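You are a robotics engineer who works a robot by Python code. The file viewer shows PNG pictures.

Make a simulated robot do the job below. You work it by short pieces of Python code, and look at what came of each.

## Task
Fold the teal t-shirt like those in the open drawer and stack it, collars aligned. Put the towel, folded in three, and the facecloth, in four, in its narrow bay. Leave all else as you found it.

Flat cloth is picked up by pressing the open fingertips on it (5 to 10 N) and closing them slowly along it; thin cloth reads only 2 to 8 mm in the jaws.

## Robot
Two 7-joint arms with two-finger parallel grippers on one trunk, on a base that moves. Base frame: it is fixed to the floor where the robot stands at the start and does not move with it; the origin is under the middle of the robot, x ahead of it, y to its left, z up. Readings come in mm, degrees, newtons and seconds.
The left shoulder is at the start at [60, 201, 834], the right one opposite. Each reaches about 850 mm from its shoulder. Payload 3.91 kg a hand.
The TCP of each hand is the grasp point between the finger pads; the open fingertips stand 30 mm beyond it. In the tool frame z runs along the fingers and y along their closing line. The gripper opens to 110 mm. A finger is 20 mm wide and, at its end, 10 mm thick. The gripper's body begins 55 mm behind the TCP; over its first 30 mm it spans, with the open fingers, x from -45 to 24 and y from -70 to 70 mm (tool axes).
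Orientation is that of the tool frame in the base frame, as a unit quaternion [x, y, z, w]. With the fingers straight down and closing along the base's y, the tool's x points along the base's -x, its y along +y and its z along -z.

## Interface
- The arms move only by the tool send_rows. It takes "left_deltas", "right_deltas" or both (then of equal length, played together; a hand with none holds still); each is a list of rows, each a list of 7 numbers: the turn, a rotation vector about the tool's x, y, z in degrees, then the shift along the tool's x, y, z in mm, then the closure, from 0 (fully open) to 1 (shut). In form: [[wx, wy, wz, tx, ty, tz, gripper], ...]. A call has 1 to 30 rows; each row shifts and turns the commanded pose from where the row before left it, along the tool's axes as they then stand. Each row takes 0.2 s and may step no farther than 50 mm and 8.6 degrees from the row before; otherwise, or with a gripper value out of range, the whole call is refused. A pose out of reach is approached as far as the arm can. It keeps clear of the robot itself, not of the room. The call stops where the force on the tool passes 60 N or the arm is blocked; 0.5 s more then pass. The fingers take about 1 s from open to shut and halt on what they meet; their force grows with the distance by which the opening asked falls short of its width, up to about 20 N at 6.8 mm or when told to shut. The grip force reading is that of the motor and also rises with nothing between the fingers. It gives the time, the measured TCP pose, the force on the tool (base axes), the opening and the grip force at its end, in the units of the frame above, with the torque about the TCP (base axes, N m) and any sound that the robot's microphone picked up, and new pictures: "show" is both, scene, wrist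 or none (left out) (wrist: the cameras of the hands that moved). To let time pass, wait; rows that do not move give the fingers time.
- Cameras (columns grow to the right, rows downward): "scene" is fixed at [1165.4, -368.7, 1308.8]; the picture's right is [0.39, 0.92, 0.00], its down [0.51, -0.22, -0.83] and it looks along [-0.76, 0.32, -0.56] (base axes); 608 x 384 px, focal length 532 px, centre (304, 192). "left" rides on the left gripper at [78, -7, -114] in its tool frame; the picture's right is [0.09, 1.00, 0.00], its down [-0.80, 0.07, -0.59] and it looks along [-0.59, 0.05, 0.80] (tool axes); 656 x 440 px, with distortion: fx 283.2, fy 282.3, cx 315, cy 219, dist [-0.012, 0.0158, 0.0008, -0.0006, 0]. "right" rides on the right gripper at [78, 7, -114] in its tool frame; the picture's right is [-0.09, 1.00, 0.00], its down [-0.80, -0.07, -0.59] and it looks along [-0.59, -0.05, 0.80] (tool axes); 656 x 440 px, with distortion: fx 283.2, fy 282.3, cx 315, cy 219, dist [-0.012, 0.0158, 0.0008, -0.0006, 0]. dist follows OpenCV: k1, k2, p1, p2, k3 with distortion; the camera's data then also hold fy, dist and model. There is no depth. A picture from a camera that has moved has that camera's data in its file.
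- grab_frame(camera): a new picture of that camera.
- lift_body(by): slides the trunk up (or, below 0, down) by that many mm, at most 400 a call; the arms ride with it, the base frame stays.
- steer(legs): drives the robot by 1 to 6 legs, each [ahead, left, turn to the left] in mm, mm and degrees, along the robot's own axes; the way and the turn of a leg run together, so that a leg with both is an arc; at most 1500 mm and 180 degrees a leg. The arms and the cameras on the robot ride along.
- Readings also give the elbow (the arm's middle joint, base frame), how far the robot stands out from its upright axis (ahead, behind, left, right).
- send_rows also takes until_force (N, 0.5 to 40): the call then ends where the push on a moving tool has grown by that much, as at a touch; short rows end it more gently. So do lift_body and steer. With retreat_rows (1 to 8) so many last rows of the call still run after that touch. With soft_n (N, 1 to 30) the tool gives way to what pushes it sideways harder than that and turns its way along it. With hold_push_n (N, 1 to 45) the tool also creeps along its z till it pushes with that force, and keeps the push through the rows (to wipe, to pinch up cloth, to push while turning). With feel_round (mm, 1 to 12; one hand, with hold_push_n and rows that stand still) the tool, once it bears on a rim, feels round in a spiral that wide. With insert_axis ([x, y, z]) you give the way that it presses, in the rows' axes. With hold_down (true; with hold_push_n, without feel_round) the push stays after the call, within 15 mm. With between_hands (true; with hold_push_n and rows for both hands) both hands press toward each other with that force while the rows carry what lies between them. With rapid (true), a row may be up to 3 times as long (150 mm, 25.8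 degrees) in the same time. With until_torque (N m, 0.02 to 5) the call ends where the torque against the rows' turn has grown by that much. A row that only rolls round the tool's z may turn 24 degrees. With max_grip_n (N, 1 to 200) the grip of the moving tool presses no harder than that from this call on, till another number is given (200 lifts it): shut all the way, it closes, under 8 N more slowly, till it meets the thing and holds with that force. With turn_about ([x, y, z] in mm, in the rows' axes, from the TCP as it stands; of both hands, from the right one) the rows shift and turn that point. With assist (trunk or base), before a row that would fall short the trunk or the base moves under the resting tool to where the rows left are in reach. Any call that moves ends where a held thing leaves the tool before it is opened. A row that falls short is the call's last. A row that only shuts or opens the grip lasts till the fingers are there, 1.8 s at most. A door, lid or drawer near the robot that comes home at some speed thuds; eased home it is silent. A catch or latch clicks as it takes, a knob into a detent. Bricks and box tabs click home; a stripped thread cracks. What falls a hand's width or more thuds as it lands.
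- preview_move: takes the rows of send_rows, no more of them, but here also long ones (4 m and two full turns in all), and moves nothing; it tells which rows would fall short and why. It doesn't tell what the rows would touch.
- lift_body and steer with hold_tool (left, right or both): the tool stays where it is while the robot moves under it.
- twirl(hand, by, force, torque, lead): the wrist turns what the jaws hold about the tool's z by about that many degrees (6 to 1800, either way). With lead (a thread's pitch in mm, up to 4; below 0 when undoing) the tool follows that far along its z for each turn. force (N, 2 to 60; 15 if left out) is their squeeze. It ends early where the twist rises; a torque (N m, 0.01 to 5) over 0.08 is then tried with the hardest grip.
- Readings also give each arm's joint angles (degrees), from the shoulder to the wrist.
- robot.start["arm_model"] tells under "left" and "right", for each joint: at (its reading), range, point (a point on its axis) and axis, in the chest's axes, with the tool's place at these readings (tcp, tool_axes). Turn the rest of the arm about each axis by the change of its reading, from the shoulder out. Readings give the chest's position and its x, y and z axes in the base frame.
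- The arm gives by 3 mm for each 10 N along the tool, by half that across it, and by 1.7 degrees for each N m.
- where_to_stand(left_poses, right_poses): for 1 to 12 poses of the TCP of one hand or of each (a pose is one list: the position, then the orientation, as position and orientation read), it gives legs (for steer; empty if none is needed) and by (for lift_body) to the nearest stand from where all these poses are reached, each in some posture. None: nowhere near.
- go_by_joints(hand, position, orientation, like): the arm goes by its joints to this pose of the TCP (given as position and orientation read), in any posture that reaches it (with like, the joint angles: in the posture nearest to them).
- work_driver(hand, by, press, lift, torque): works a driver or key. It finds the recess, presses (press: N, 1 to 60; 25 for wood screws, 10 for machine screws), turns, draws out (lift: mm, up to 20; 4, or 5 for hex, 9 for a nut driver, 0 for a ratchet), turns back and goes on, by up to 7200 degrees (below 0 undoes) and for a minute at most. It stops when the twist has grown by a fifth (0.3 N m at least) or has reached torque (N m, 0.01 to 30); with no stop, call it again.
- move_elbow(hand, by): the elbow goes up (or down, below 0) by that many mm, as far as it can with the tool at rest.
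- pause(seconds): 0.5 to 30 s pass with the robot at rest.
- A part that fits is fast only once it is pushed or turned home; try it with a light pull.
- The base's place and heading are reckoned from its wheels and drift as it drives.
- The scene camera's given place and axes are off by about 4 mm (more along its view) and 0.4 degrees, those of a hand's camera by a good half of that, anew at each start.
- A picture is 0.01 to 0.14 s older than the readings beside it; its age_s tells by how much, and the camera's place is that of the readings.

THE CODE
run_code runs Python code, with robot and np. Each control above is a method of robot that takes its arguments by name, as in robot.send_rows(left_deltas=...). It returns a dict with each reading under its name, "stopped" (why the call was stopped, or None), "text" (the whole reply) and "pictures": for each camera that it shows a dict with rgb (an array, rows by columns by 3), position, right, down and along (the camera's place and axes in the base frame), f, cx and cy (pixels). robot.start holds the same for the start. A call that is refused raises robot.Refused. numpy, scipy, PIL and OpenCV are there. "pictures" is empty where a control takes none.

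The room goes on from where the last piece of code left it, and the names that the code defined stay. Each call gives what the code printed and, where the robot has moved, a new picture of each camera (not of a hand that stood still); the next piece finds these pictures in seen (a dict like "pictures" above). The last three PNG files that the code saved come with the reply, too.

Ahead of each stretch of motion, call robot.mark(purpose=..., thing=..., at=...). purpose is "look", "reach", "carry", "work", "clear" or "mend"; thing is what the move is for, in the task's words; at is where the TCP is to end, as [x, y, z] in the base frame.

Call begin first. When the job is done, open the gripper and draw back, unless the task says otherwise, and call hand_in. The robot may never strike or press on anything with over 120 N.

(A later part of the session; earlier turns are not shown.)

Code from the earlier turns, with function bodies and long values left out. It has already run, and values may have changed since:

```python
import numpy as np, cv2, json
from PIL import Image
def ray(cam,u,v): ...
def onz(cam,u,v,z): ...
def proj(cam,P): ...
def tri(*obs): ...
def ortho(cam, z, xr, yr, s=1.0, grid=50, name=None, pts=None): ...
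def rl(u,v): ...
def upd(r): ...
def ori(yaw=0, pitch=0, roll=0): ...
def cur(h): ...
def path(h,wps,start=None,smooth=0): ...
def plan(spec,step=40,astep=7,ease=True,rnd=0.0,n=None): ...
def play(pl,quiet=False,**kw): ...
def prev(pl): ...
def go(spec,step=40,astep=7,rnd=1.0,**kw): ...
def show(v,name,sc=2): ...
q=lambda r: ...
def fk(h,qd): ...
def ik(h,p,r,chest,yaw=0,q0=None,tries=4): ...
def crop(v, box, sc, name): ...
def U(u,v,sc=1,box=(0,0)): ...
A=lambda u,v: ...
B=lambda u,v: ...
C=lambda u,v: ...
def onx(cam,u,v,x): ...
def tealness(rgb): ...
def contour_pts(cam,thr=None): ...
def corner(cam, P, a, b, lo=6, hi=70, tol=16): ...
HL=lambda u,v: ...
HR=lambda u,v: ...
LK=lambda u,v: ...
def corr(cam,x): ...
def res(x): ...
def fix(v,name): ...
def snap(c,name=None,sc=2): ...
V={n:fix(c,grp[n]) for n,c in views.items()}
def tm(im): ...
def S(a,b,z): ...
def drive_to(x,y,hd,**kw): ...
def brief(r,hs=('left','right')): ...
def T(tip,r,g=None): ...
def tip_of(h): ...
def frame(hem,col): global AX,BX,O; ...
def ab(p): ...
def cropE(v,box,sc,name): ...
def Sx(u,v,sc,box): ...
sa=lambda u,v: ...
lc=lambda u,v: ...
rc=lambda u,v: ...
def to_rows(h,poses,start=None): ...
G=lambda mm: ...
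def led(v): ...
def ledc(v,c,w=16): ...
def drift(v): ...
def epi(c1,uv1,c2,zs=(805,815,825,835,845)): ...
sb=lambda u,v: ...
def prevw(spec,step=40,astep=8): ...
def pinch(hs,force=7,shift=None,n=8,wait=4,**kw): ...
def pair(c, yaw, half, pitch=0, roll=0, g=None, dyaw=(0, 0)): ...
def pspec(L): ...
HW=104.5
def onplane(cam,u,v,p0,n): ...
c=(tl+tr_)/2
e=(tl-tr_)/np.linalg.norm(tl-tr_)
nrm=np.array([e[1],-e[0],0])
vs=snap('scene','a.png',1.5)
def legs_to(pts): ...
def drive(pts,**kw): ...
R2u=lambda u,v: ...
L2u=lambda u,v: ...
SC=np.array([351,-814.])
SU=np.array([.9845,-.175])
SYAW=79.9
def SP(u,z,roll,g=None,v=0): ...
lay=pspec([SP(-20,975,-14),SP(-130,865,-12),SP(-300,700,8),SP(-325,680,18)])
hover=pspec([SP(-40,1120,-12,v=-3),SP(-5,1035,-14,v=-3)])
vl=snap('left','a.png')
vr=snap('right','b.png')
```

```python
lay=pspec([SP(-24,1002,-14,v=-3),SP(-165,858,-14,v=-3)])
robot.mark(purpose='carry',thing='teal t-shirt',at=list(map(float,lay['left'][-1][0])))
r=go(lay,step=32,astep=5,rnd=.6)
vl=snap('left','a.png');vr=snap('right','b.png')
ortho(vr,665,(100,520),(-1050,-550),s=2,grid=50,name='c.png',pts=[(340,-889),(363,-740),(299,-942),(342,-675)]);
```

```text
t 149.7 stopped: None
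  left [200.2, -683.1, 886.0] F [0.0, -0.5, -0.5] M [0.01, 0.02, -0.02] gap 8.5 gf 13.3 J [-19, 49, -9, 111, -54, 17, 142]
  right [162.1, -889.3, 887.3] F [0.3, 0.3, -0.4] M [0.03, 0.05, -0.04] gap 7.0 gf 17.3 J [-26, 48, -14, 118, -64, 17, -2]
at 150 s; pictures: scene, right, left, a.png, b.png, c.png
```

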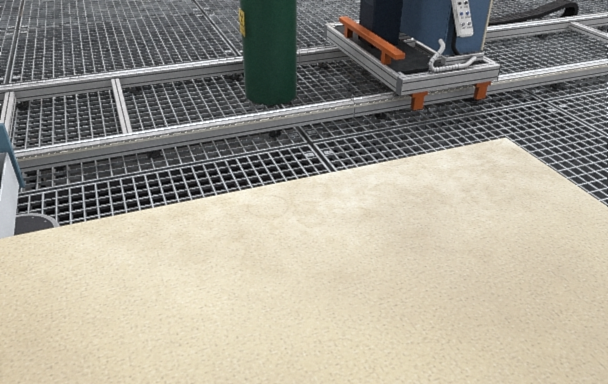

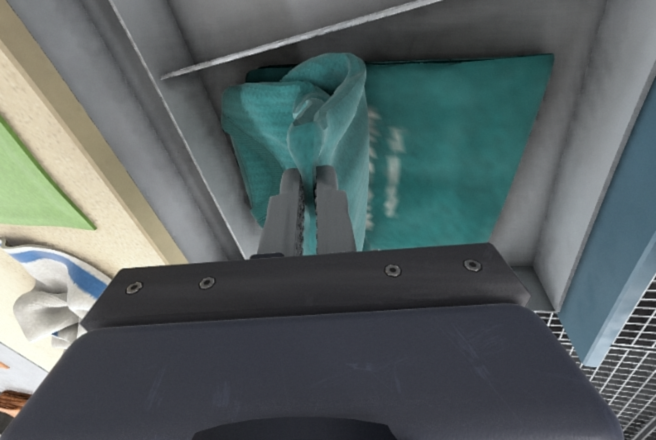

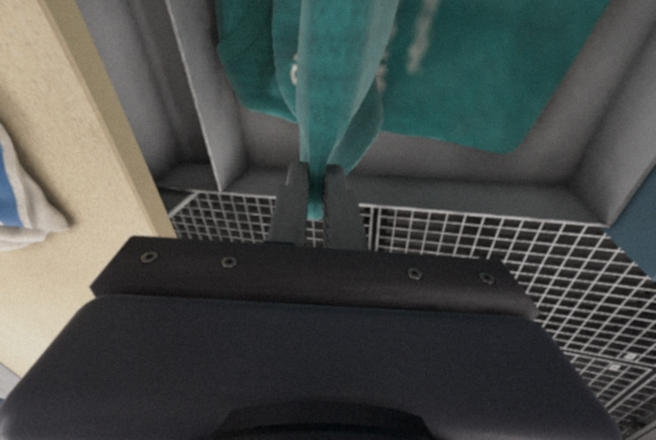

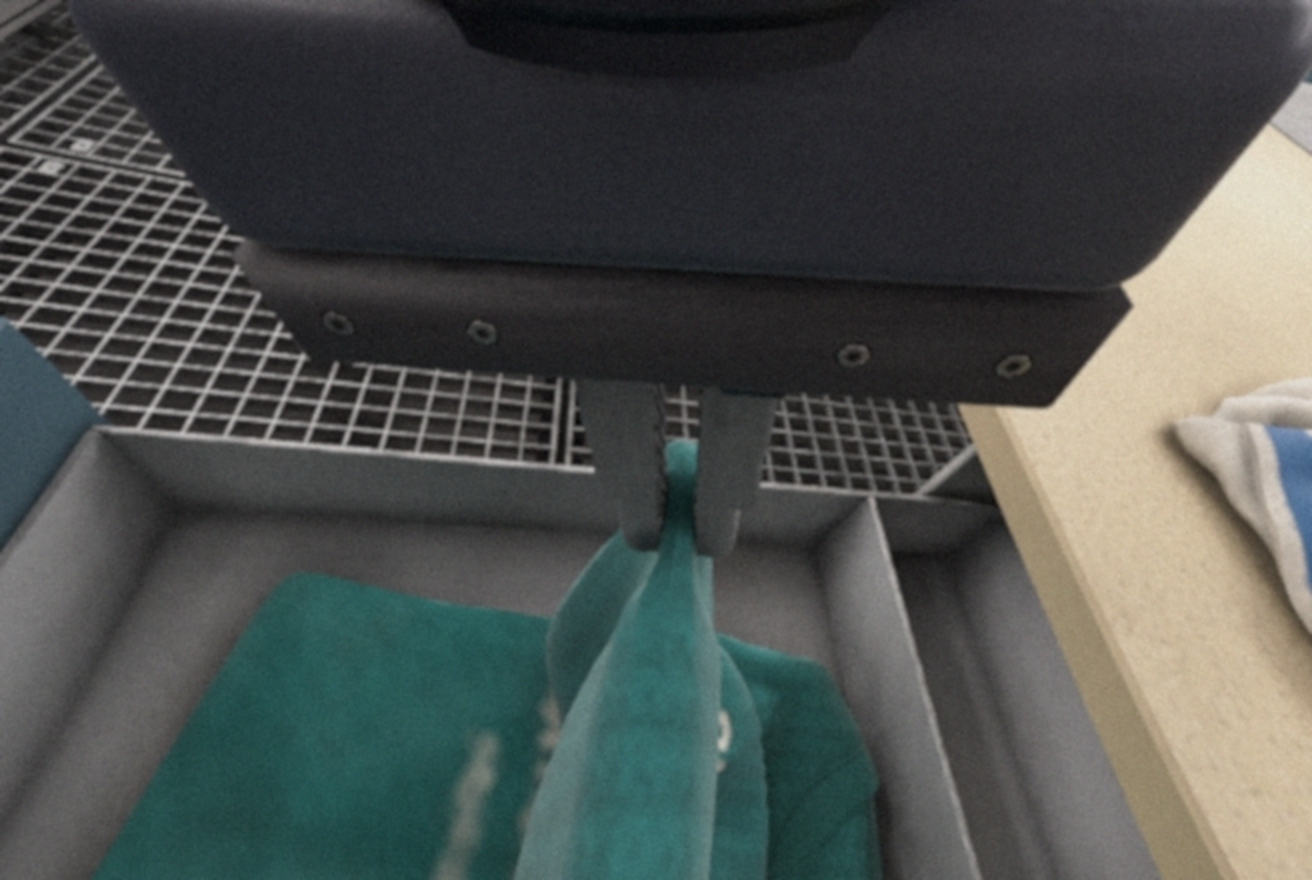

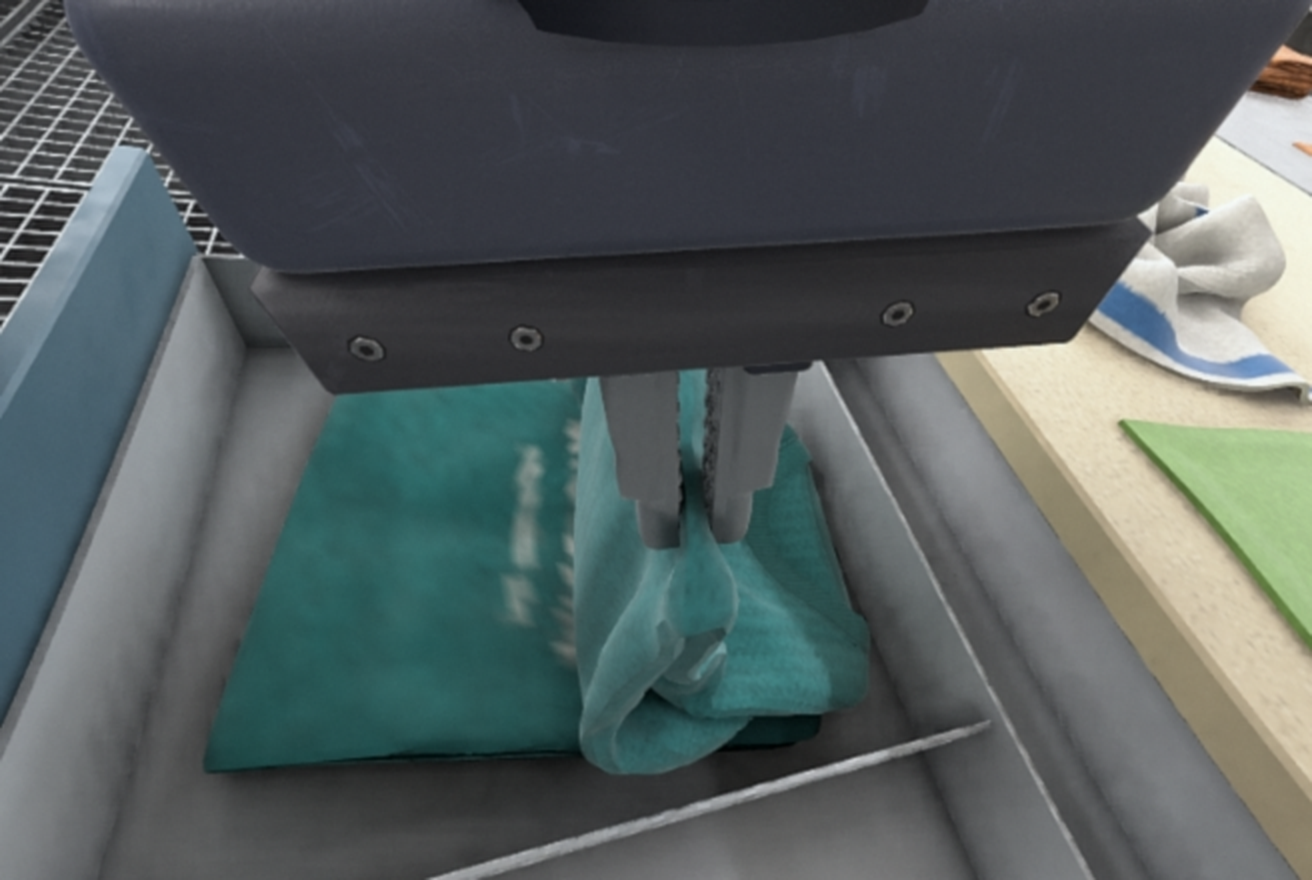

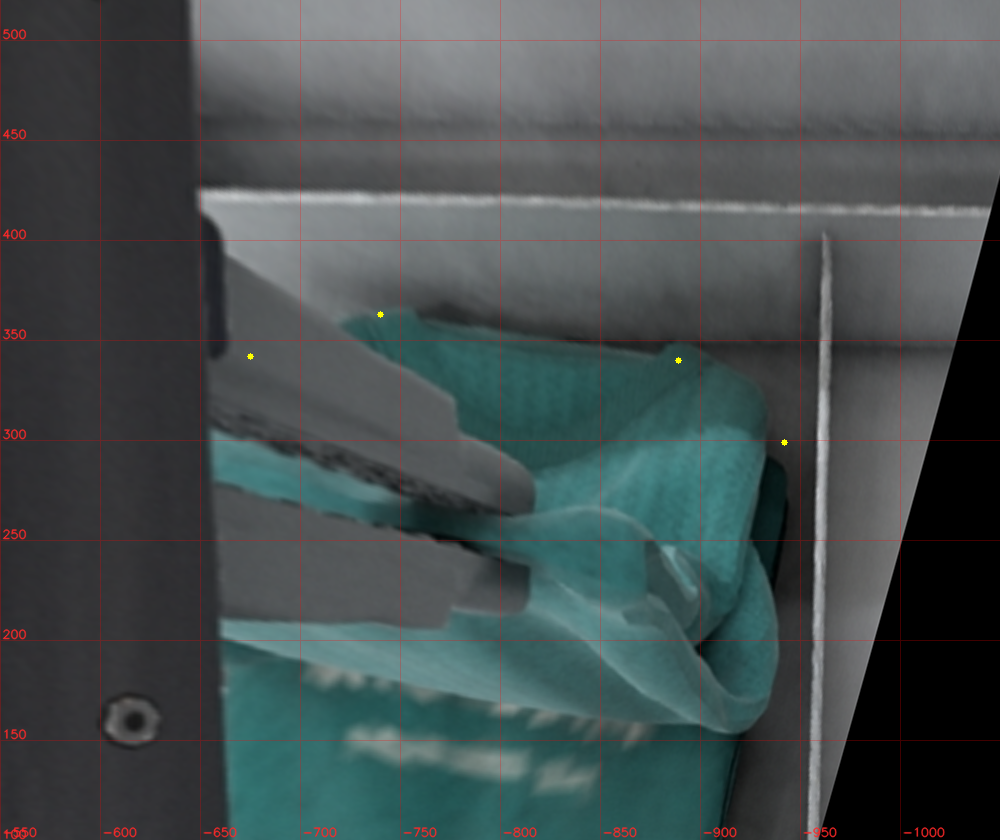

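```python
def cropG(v,box,sc,name,gam=.6):
    w=dict(v);a=(v['rgb']/255.)**gam*255;a=a.astype(np.float32)
    g=a.mean(2);b=cv2.GaussianBlur(g,(0,0),10);w['rgb']=np.clip(a+(cv2.GaussianBlur(g,(0,0),.7)-b)[...,None]*1.8,0,255).astype(np.uint8)
    crop(w,box,sc,name)
cropG(vr,(270,190,470,410),5,'a.png');cropG(vl,(300,290,470,440),6,'b.png')
```

```text
at 150 s; pictures: a.png, b.png
```

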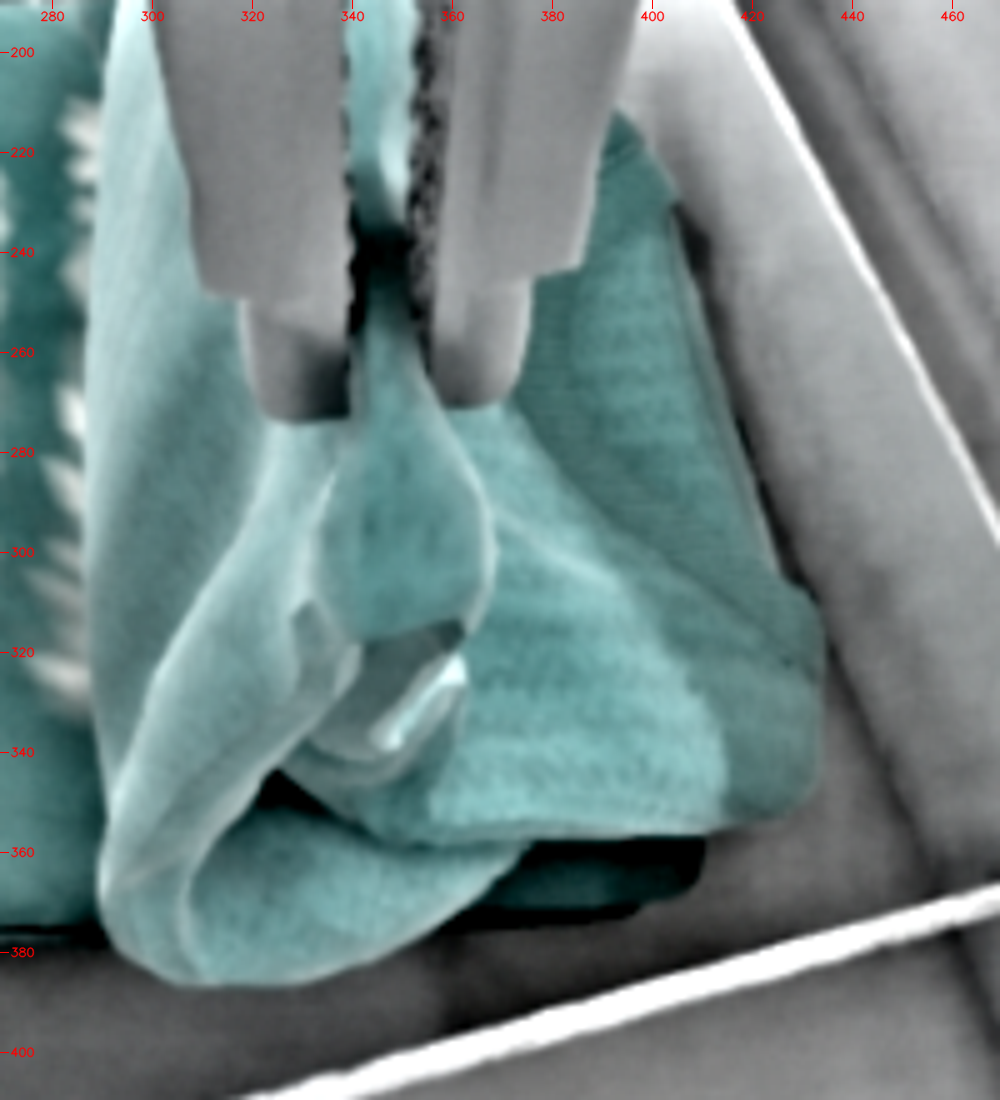

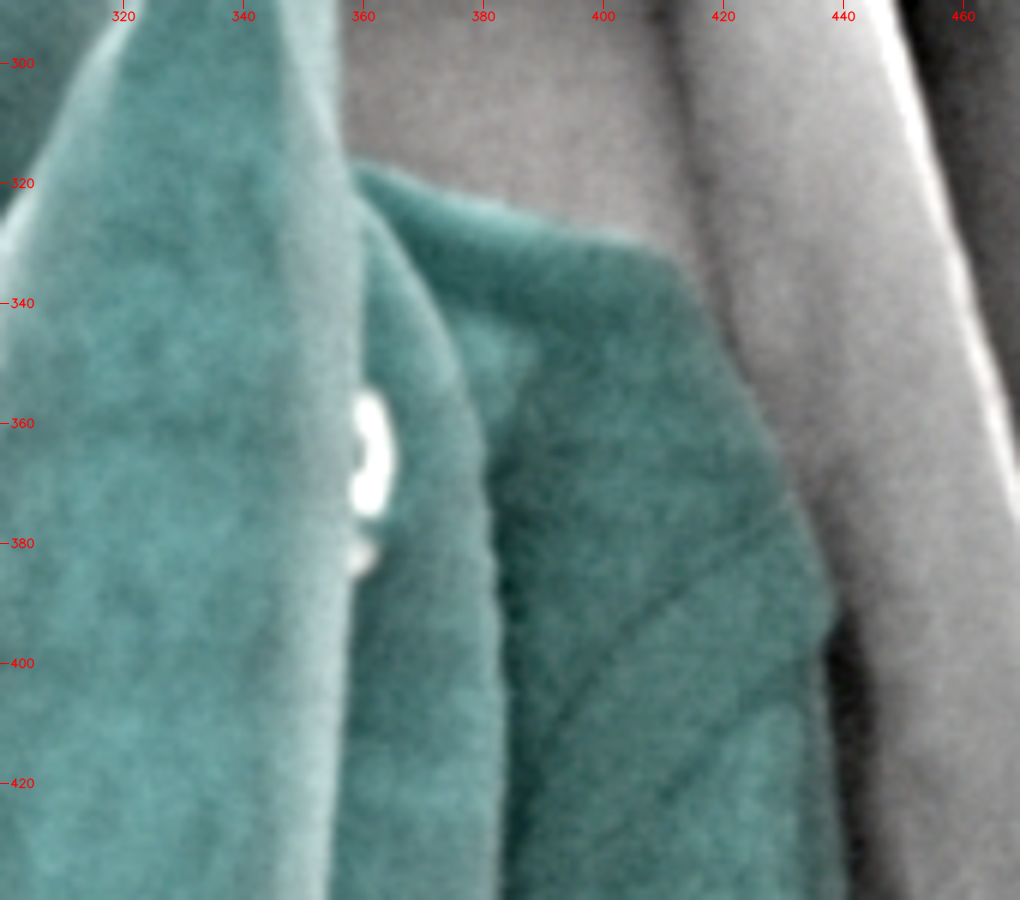

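```python
lay=pspec([SP(-305,740,-10,v=-3)])
if prevw(lay):
    robot.mark(purpose='carry',thing='teal t-shirt',at=list(map(float,lay['left'][-1][0])))
    r=go(lay,step=22,astep=5,rnd=.6)
    vl=snap('left','a.png');vr=snap('right','b.png')
    ortho(vr,668,(0,420),(-1050,-550),s=2,grid=50,name='c.png',pts=[(340,-889),(363,-740),(299,-942),(342,-675)]);
```

```text
every row is in reach
t 154.3 stopped: None
  left [63.6, -659.3, 769.9] F [0.5, -0.8, -0.4] M [0.04, 0.03, 0.0] gap 8.5 gf 13.1 J [-12, 67, -7, 128, 31, -25, 58]
  right [26.6, -866.0, 769.6] F [0.4, 0.6, -0.4] M [-0.01, 0.01, -0.05] gap 7.0 gf 17.1 J [-66, 90, -39, 130, -41, -30, 13]
at 155 s; pictures: scene, right, left, a.png, b.png, c.png
```

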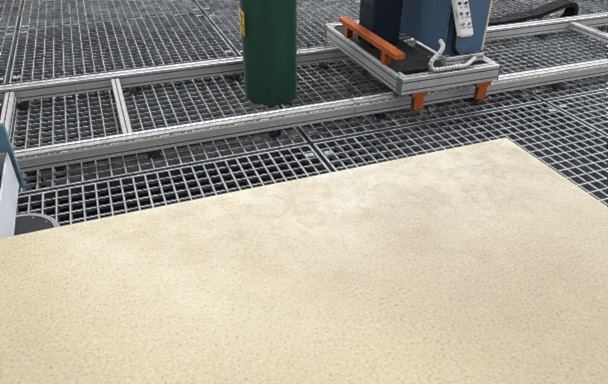

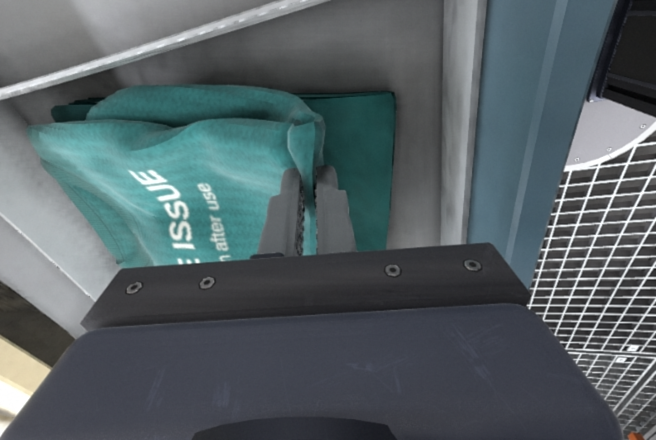

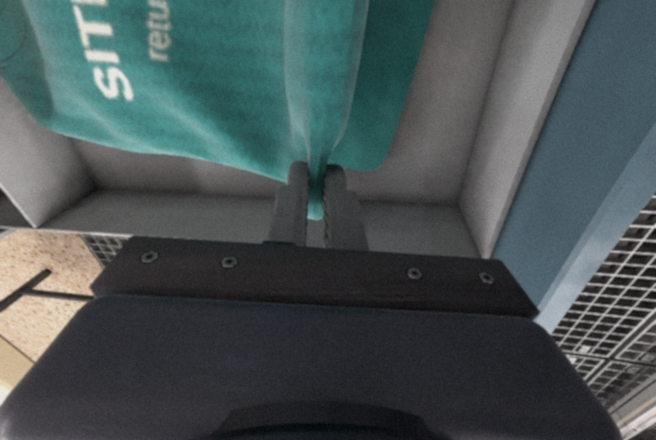

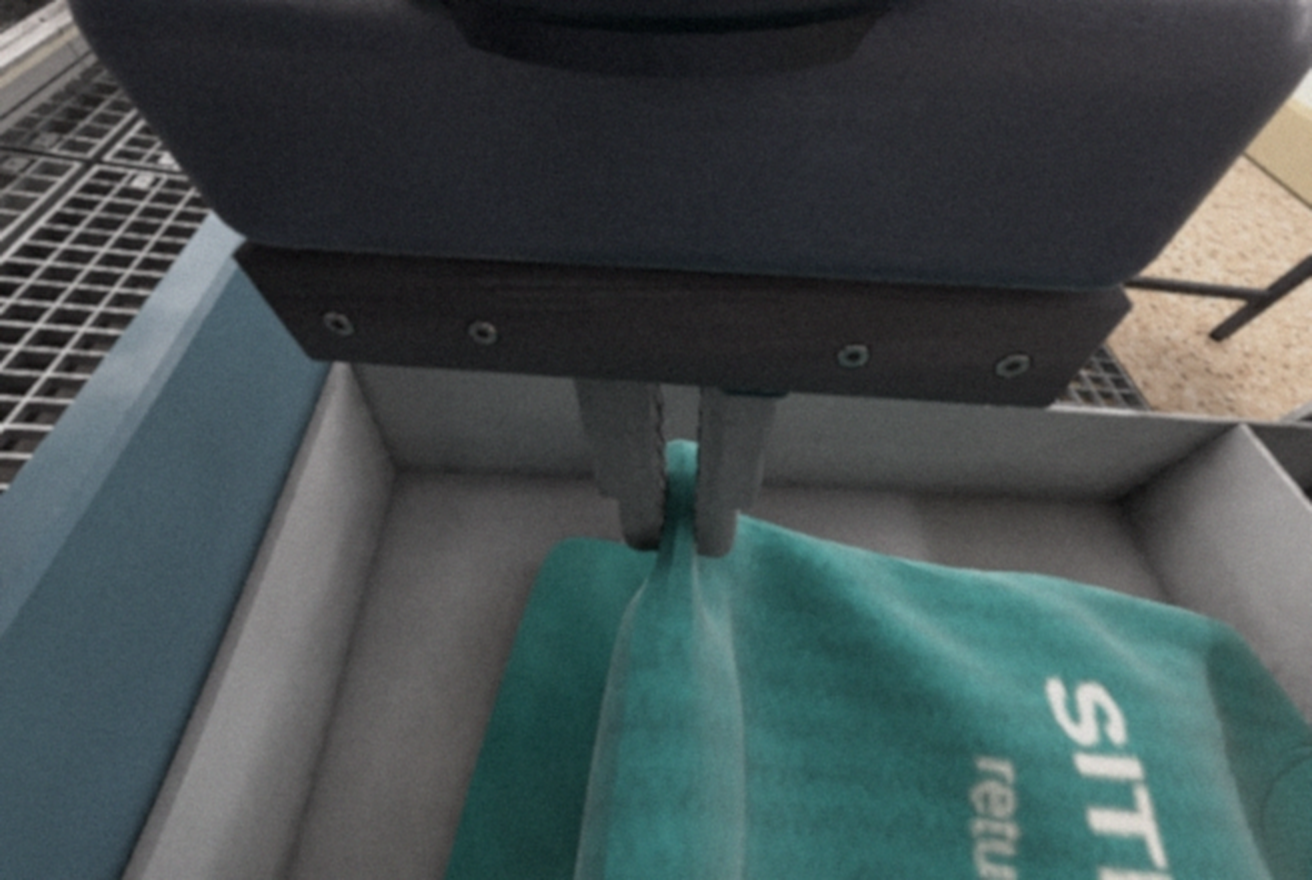

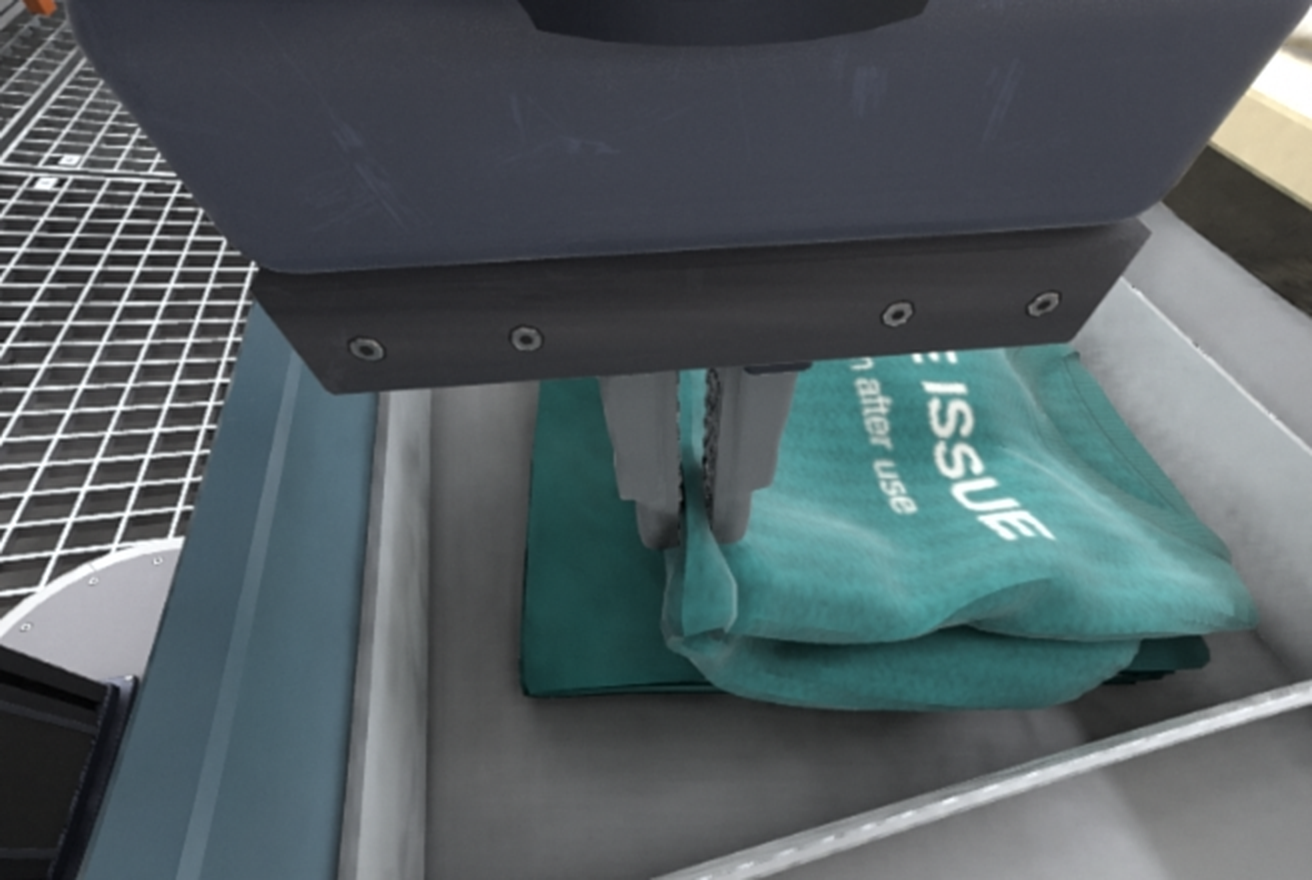

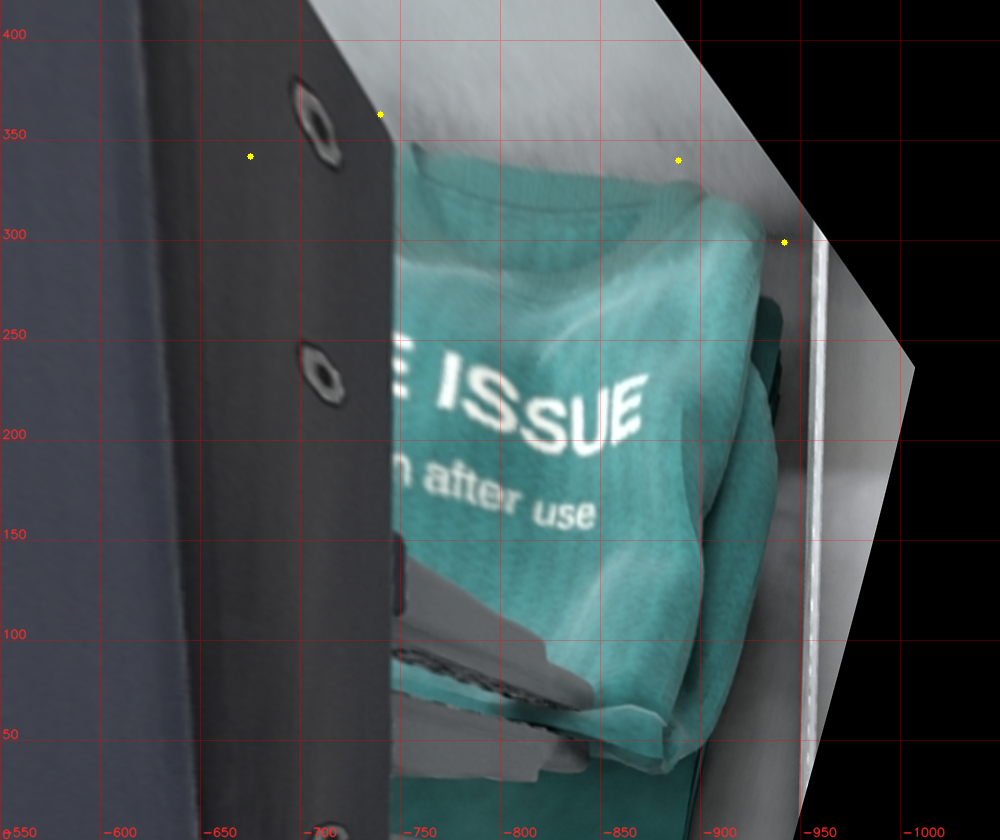

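```python
lay=pspec([SP(-332,716,4,v=-1),SP(-348,690,13,v=0)])
if prevw(lay):
    robot.mark(purpose='carry',thing='teal t-shirt',at=list(map(float,lay['left'][-1][0])))
    r=go(lay,step=14,astep=4.5,rnd=.8)
    vl=snap('left','a.png');vr=snap('right','b.png')
```

```text
every row is in reach
t 157.7 stopped: None
  left [33.7, -651.1, 719.5] F [0.8, -1.0, 0.0] M [0.03, -0.04, -0.01] gap 8.1 gf 13.3 J [-26, 80, -24, 113, 41, 10, 57]
  right [-2.6, -857.6, 718.8] F [0.4, 0.4, 0.0] M [-0.01, -0.09, 0.0] gap 7.0 gf 16.8 J [-35, 84, -23, 117, -94, -14, 42]
at 159 s; pictures: scene, right, left, a.png, b.png
```

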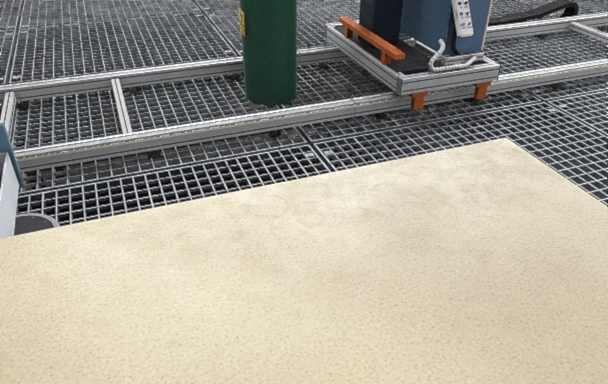

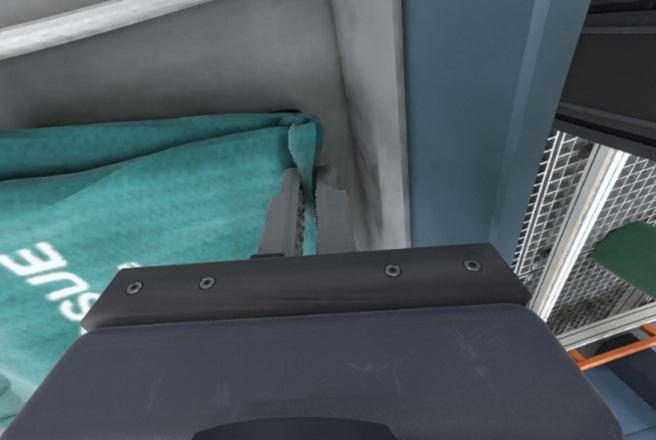

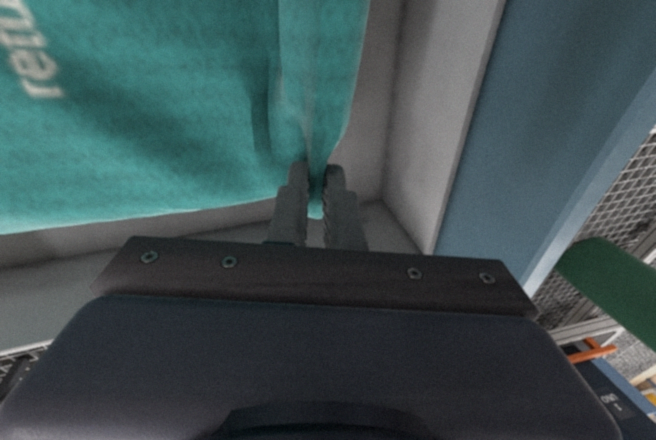

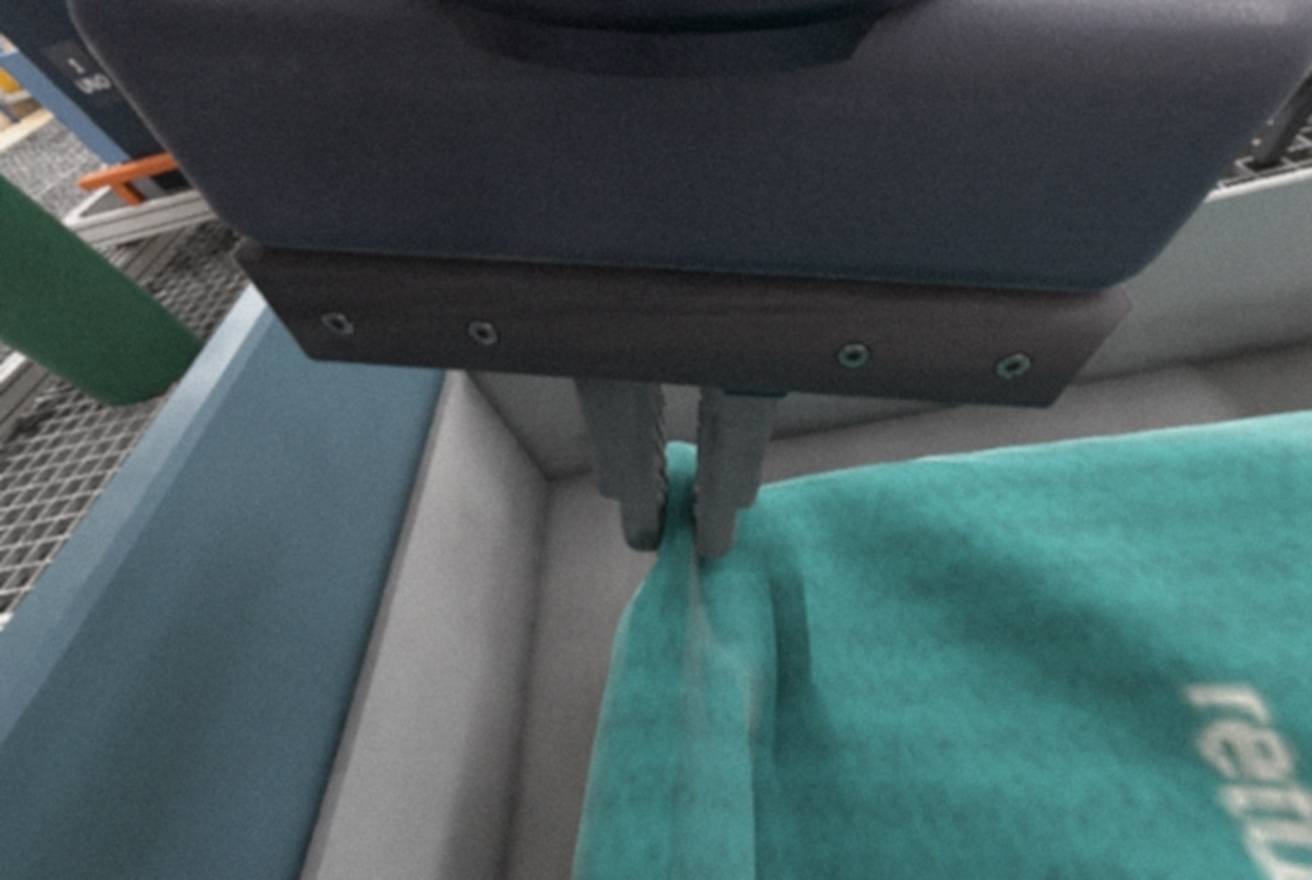

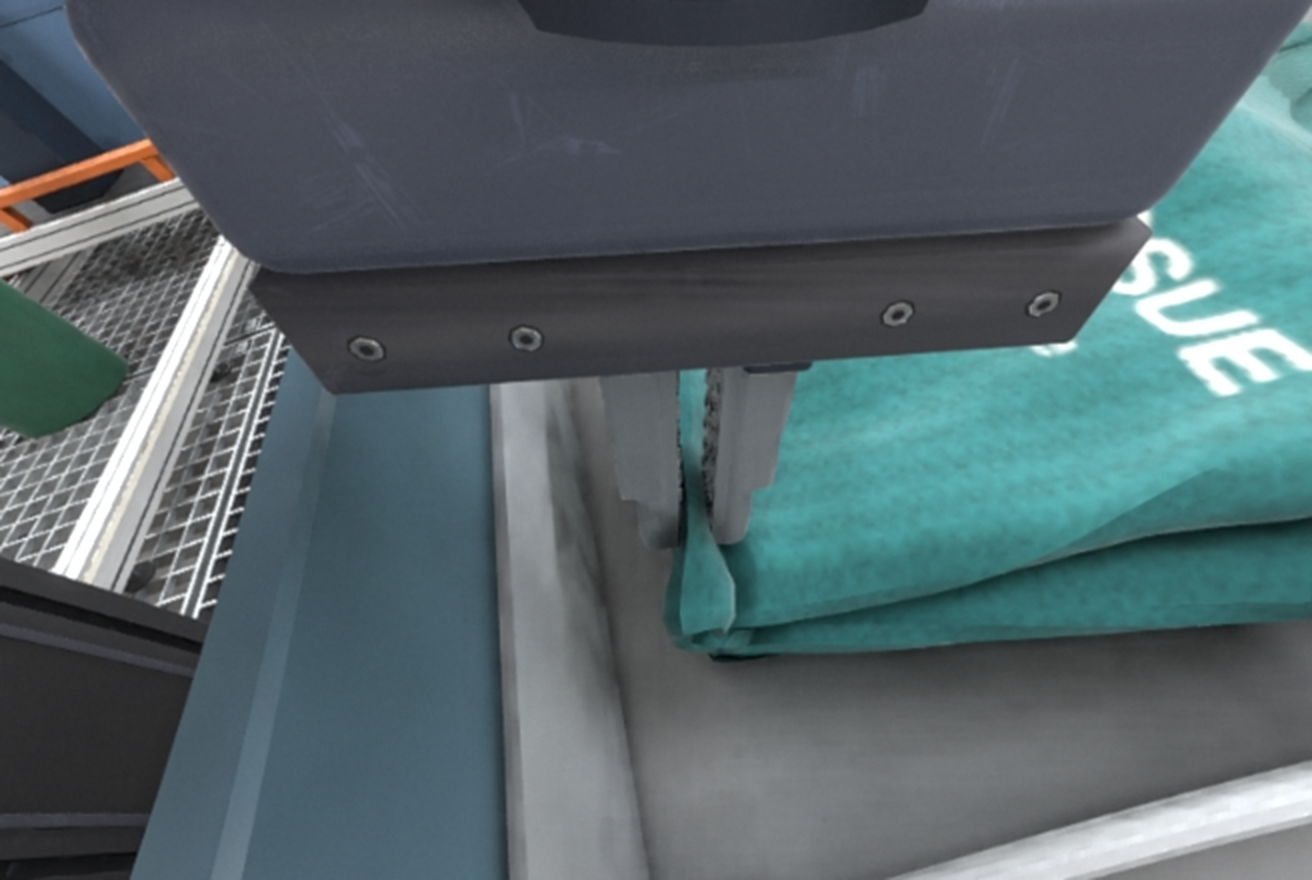

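```python
robot.mark(purpose='clear',thing='teal t-shirt',at=[190,-690,980])
o=pspec([SP(-348,690,13,G(38))])
pl=plan(o,n=3,ease=False)
for h in pl: pl[h]+=[pl[h][-1]]
r=play(pl)
up=pspec([SP(-335,755,12,G(38)),SP(-190,950,0,G(38))])
r=go(up,step=30,rnd=1)
vl=snap('left','a.png');vr=snap('right','b.png')
ortho(vr,668,(-100,420),(-1050,-550),s=2,grid=50,name='c.png',pts=[(340,-889),(363,-740),(299,-942),(342,-675),(32,-623),(-17,-884)]);
```

```text
t 159.4 stopped: None
  left [33.0, -651.1, 718.5] F [0.3, -0.5, -0.3] M [0.07, 0.05, 0.0] gap 38.5 gf 0.1 J [-25, 80, -24, 113, 41, 10, 57]
  right [-3.7, -857.4, 719.1] F [0.1, -0.1, -0.2] M [0.02, 0.02, 0.01] gap 38.1 gf 0.0 J [-35, 84, -23, 117, -94, -14, 42]
t 162.4 stopped: None
  left [182.1, -678.8, 980.4] F [0.0, -0.3, -0.3] M [0.05, 0.0, 0.0] gap 38.5 gf 0.2 J [-46, 45, -41, 103, 12, 45, 84]
  right [145.0, -883.2, 980.4] F [0.0, 0.0, -0.3] M [0.0, 0.0, 0.0] gap 38.1 gf 0.1 J [-66, 59, -68, 111, -137, -51, 80]
at 162 s; pictures: scene, right, left, a.png, b.png, c.png
```

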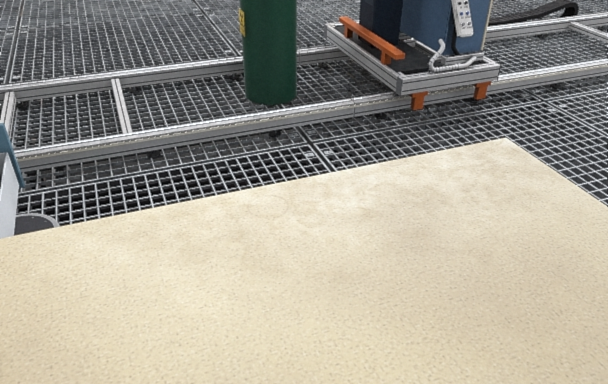

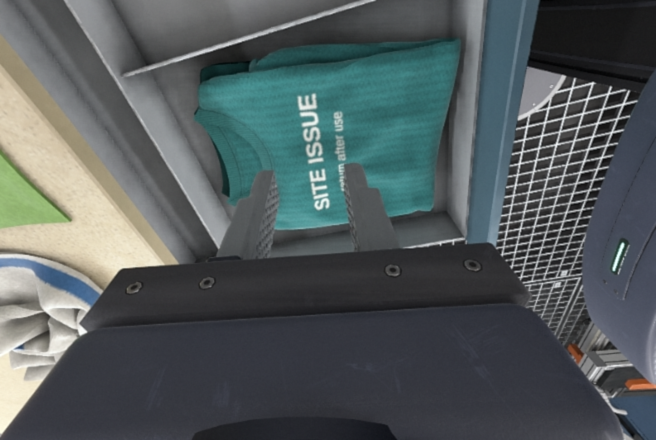

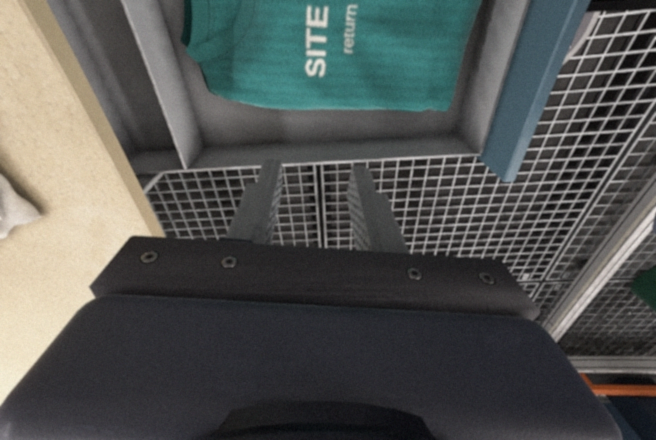

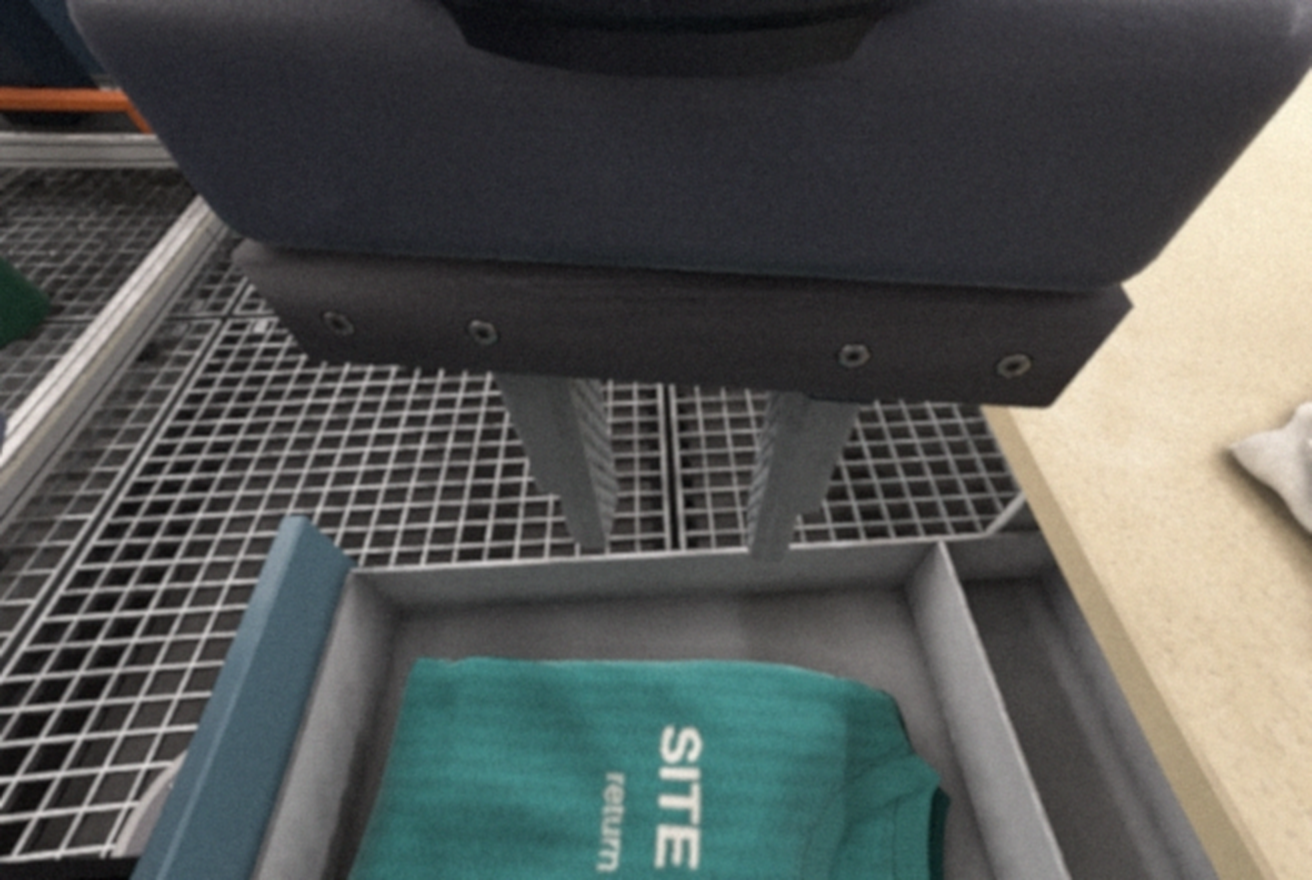

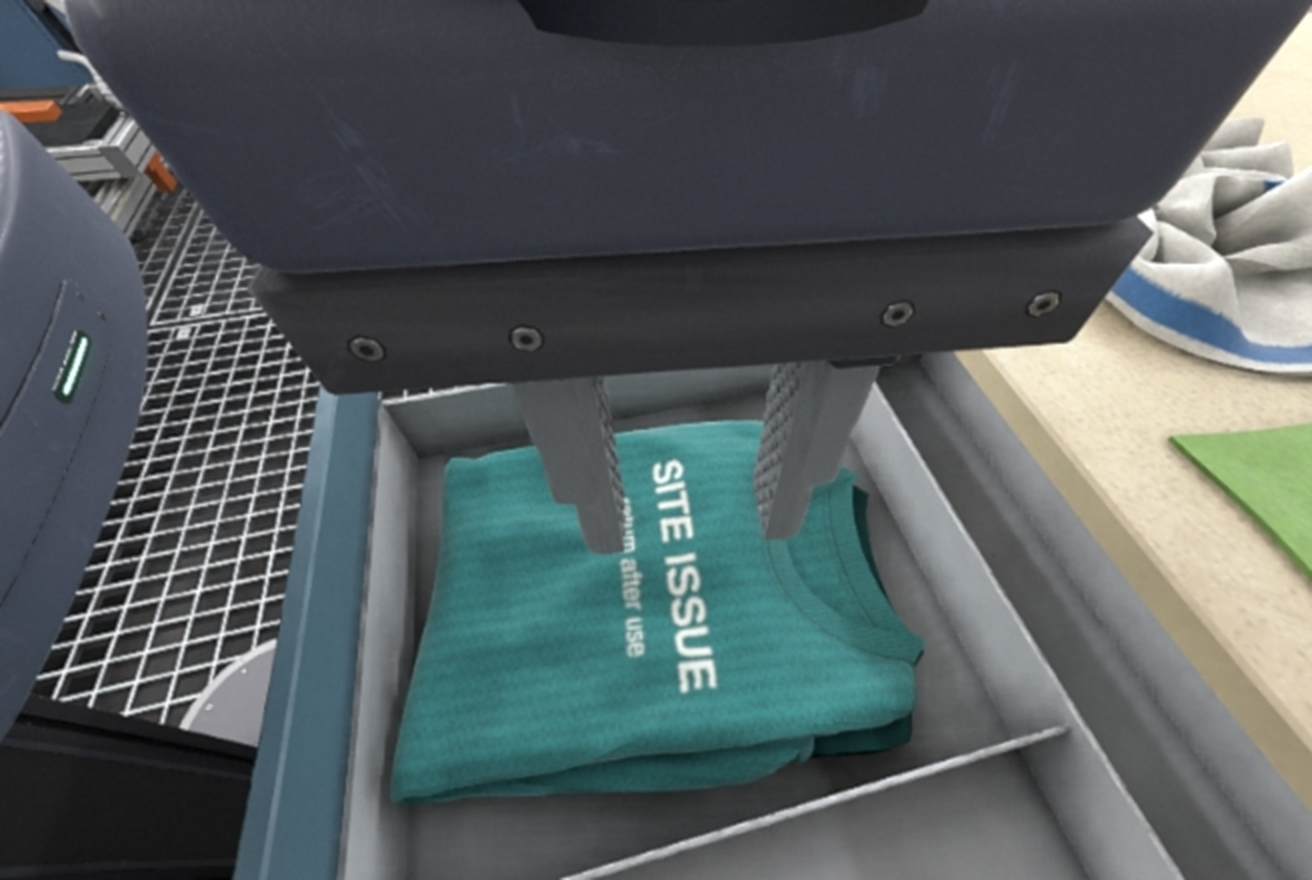

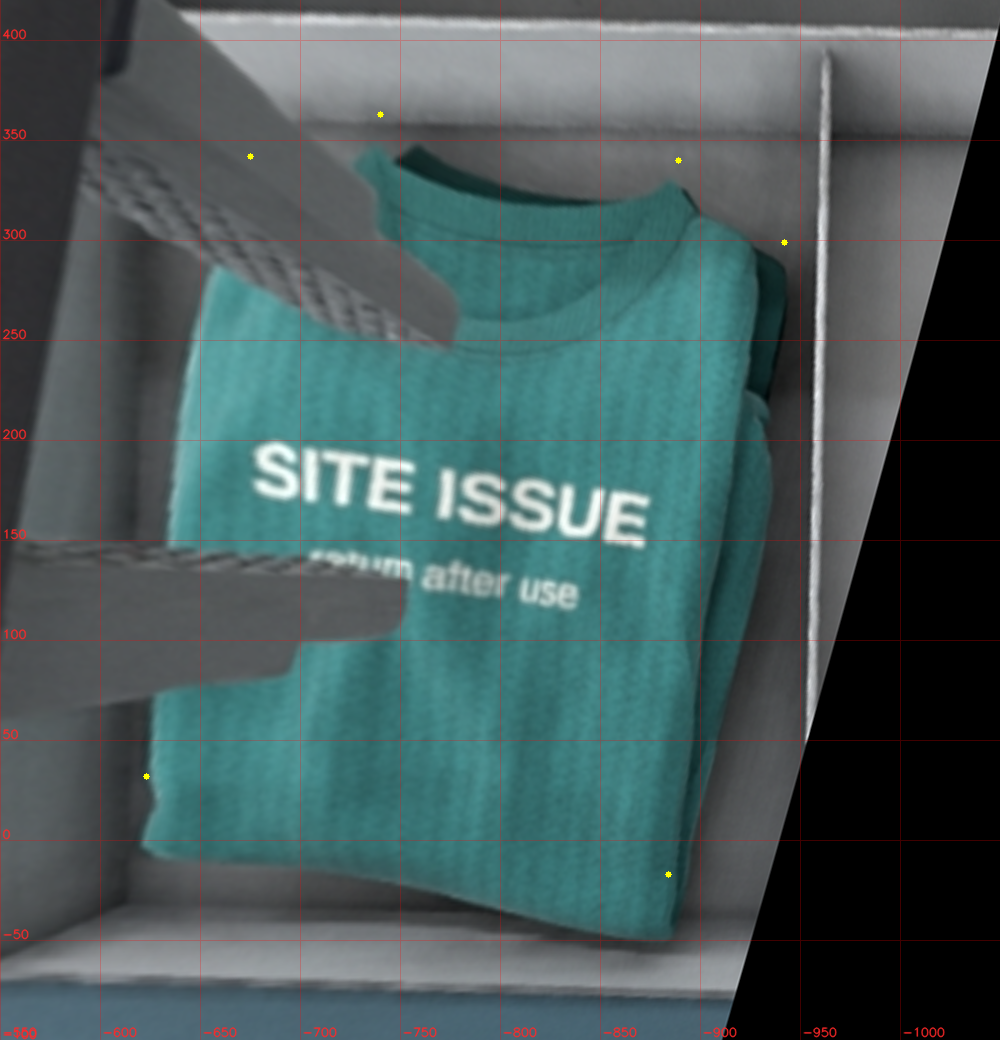

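```python
V['R4']=vr;V['L4']=vl
R2u=lambda u,v:(vr,*U(u,v,2));L2u=lambda u,v:(vl,*U(u,v,2))
print('S',tri(R2u(668,472),L2u(681,744)))
print('E',tri(R2u(674,528),L2u(677,853)))
print('foldL',tri(R2u(447,459),L2u(415,659)))
print('colL',tri(R2u(852,468),L2u(938,773)))
print('stack colL',tri(R2u(868,493),L2u(950,800)))
ims=[ortho(V[n],815,(480,900),(-920,-500),s=1.6,grid=50) for n in ('look1','L3','R3','R2')]
Image.fromarray(np.vstack([np.hstack(ims[:2]),np.hstack(ims[2:])])).save('a.png')
```

```text
S (array([ 182.1, -698.7,  682.5]), [0.7, 0.7])
E (array([ 173.4, -755.3,  687.7]), [0.4, 0.4])
foldL (array([  -5.1, -625.2,  672.5]), [0.1, 0.1])
colL (array([ 348.7, -728. ,  663.8]), [0.7, 0.7])
stack colL (array([ 364. , -742.7,  635.7]), [0.8, 0.8])
at 162 s; pictures: a.png
```

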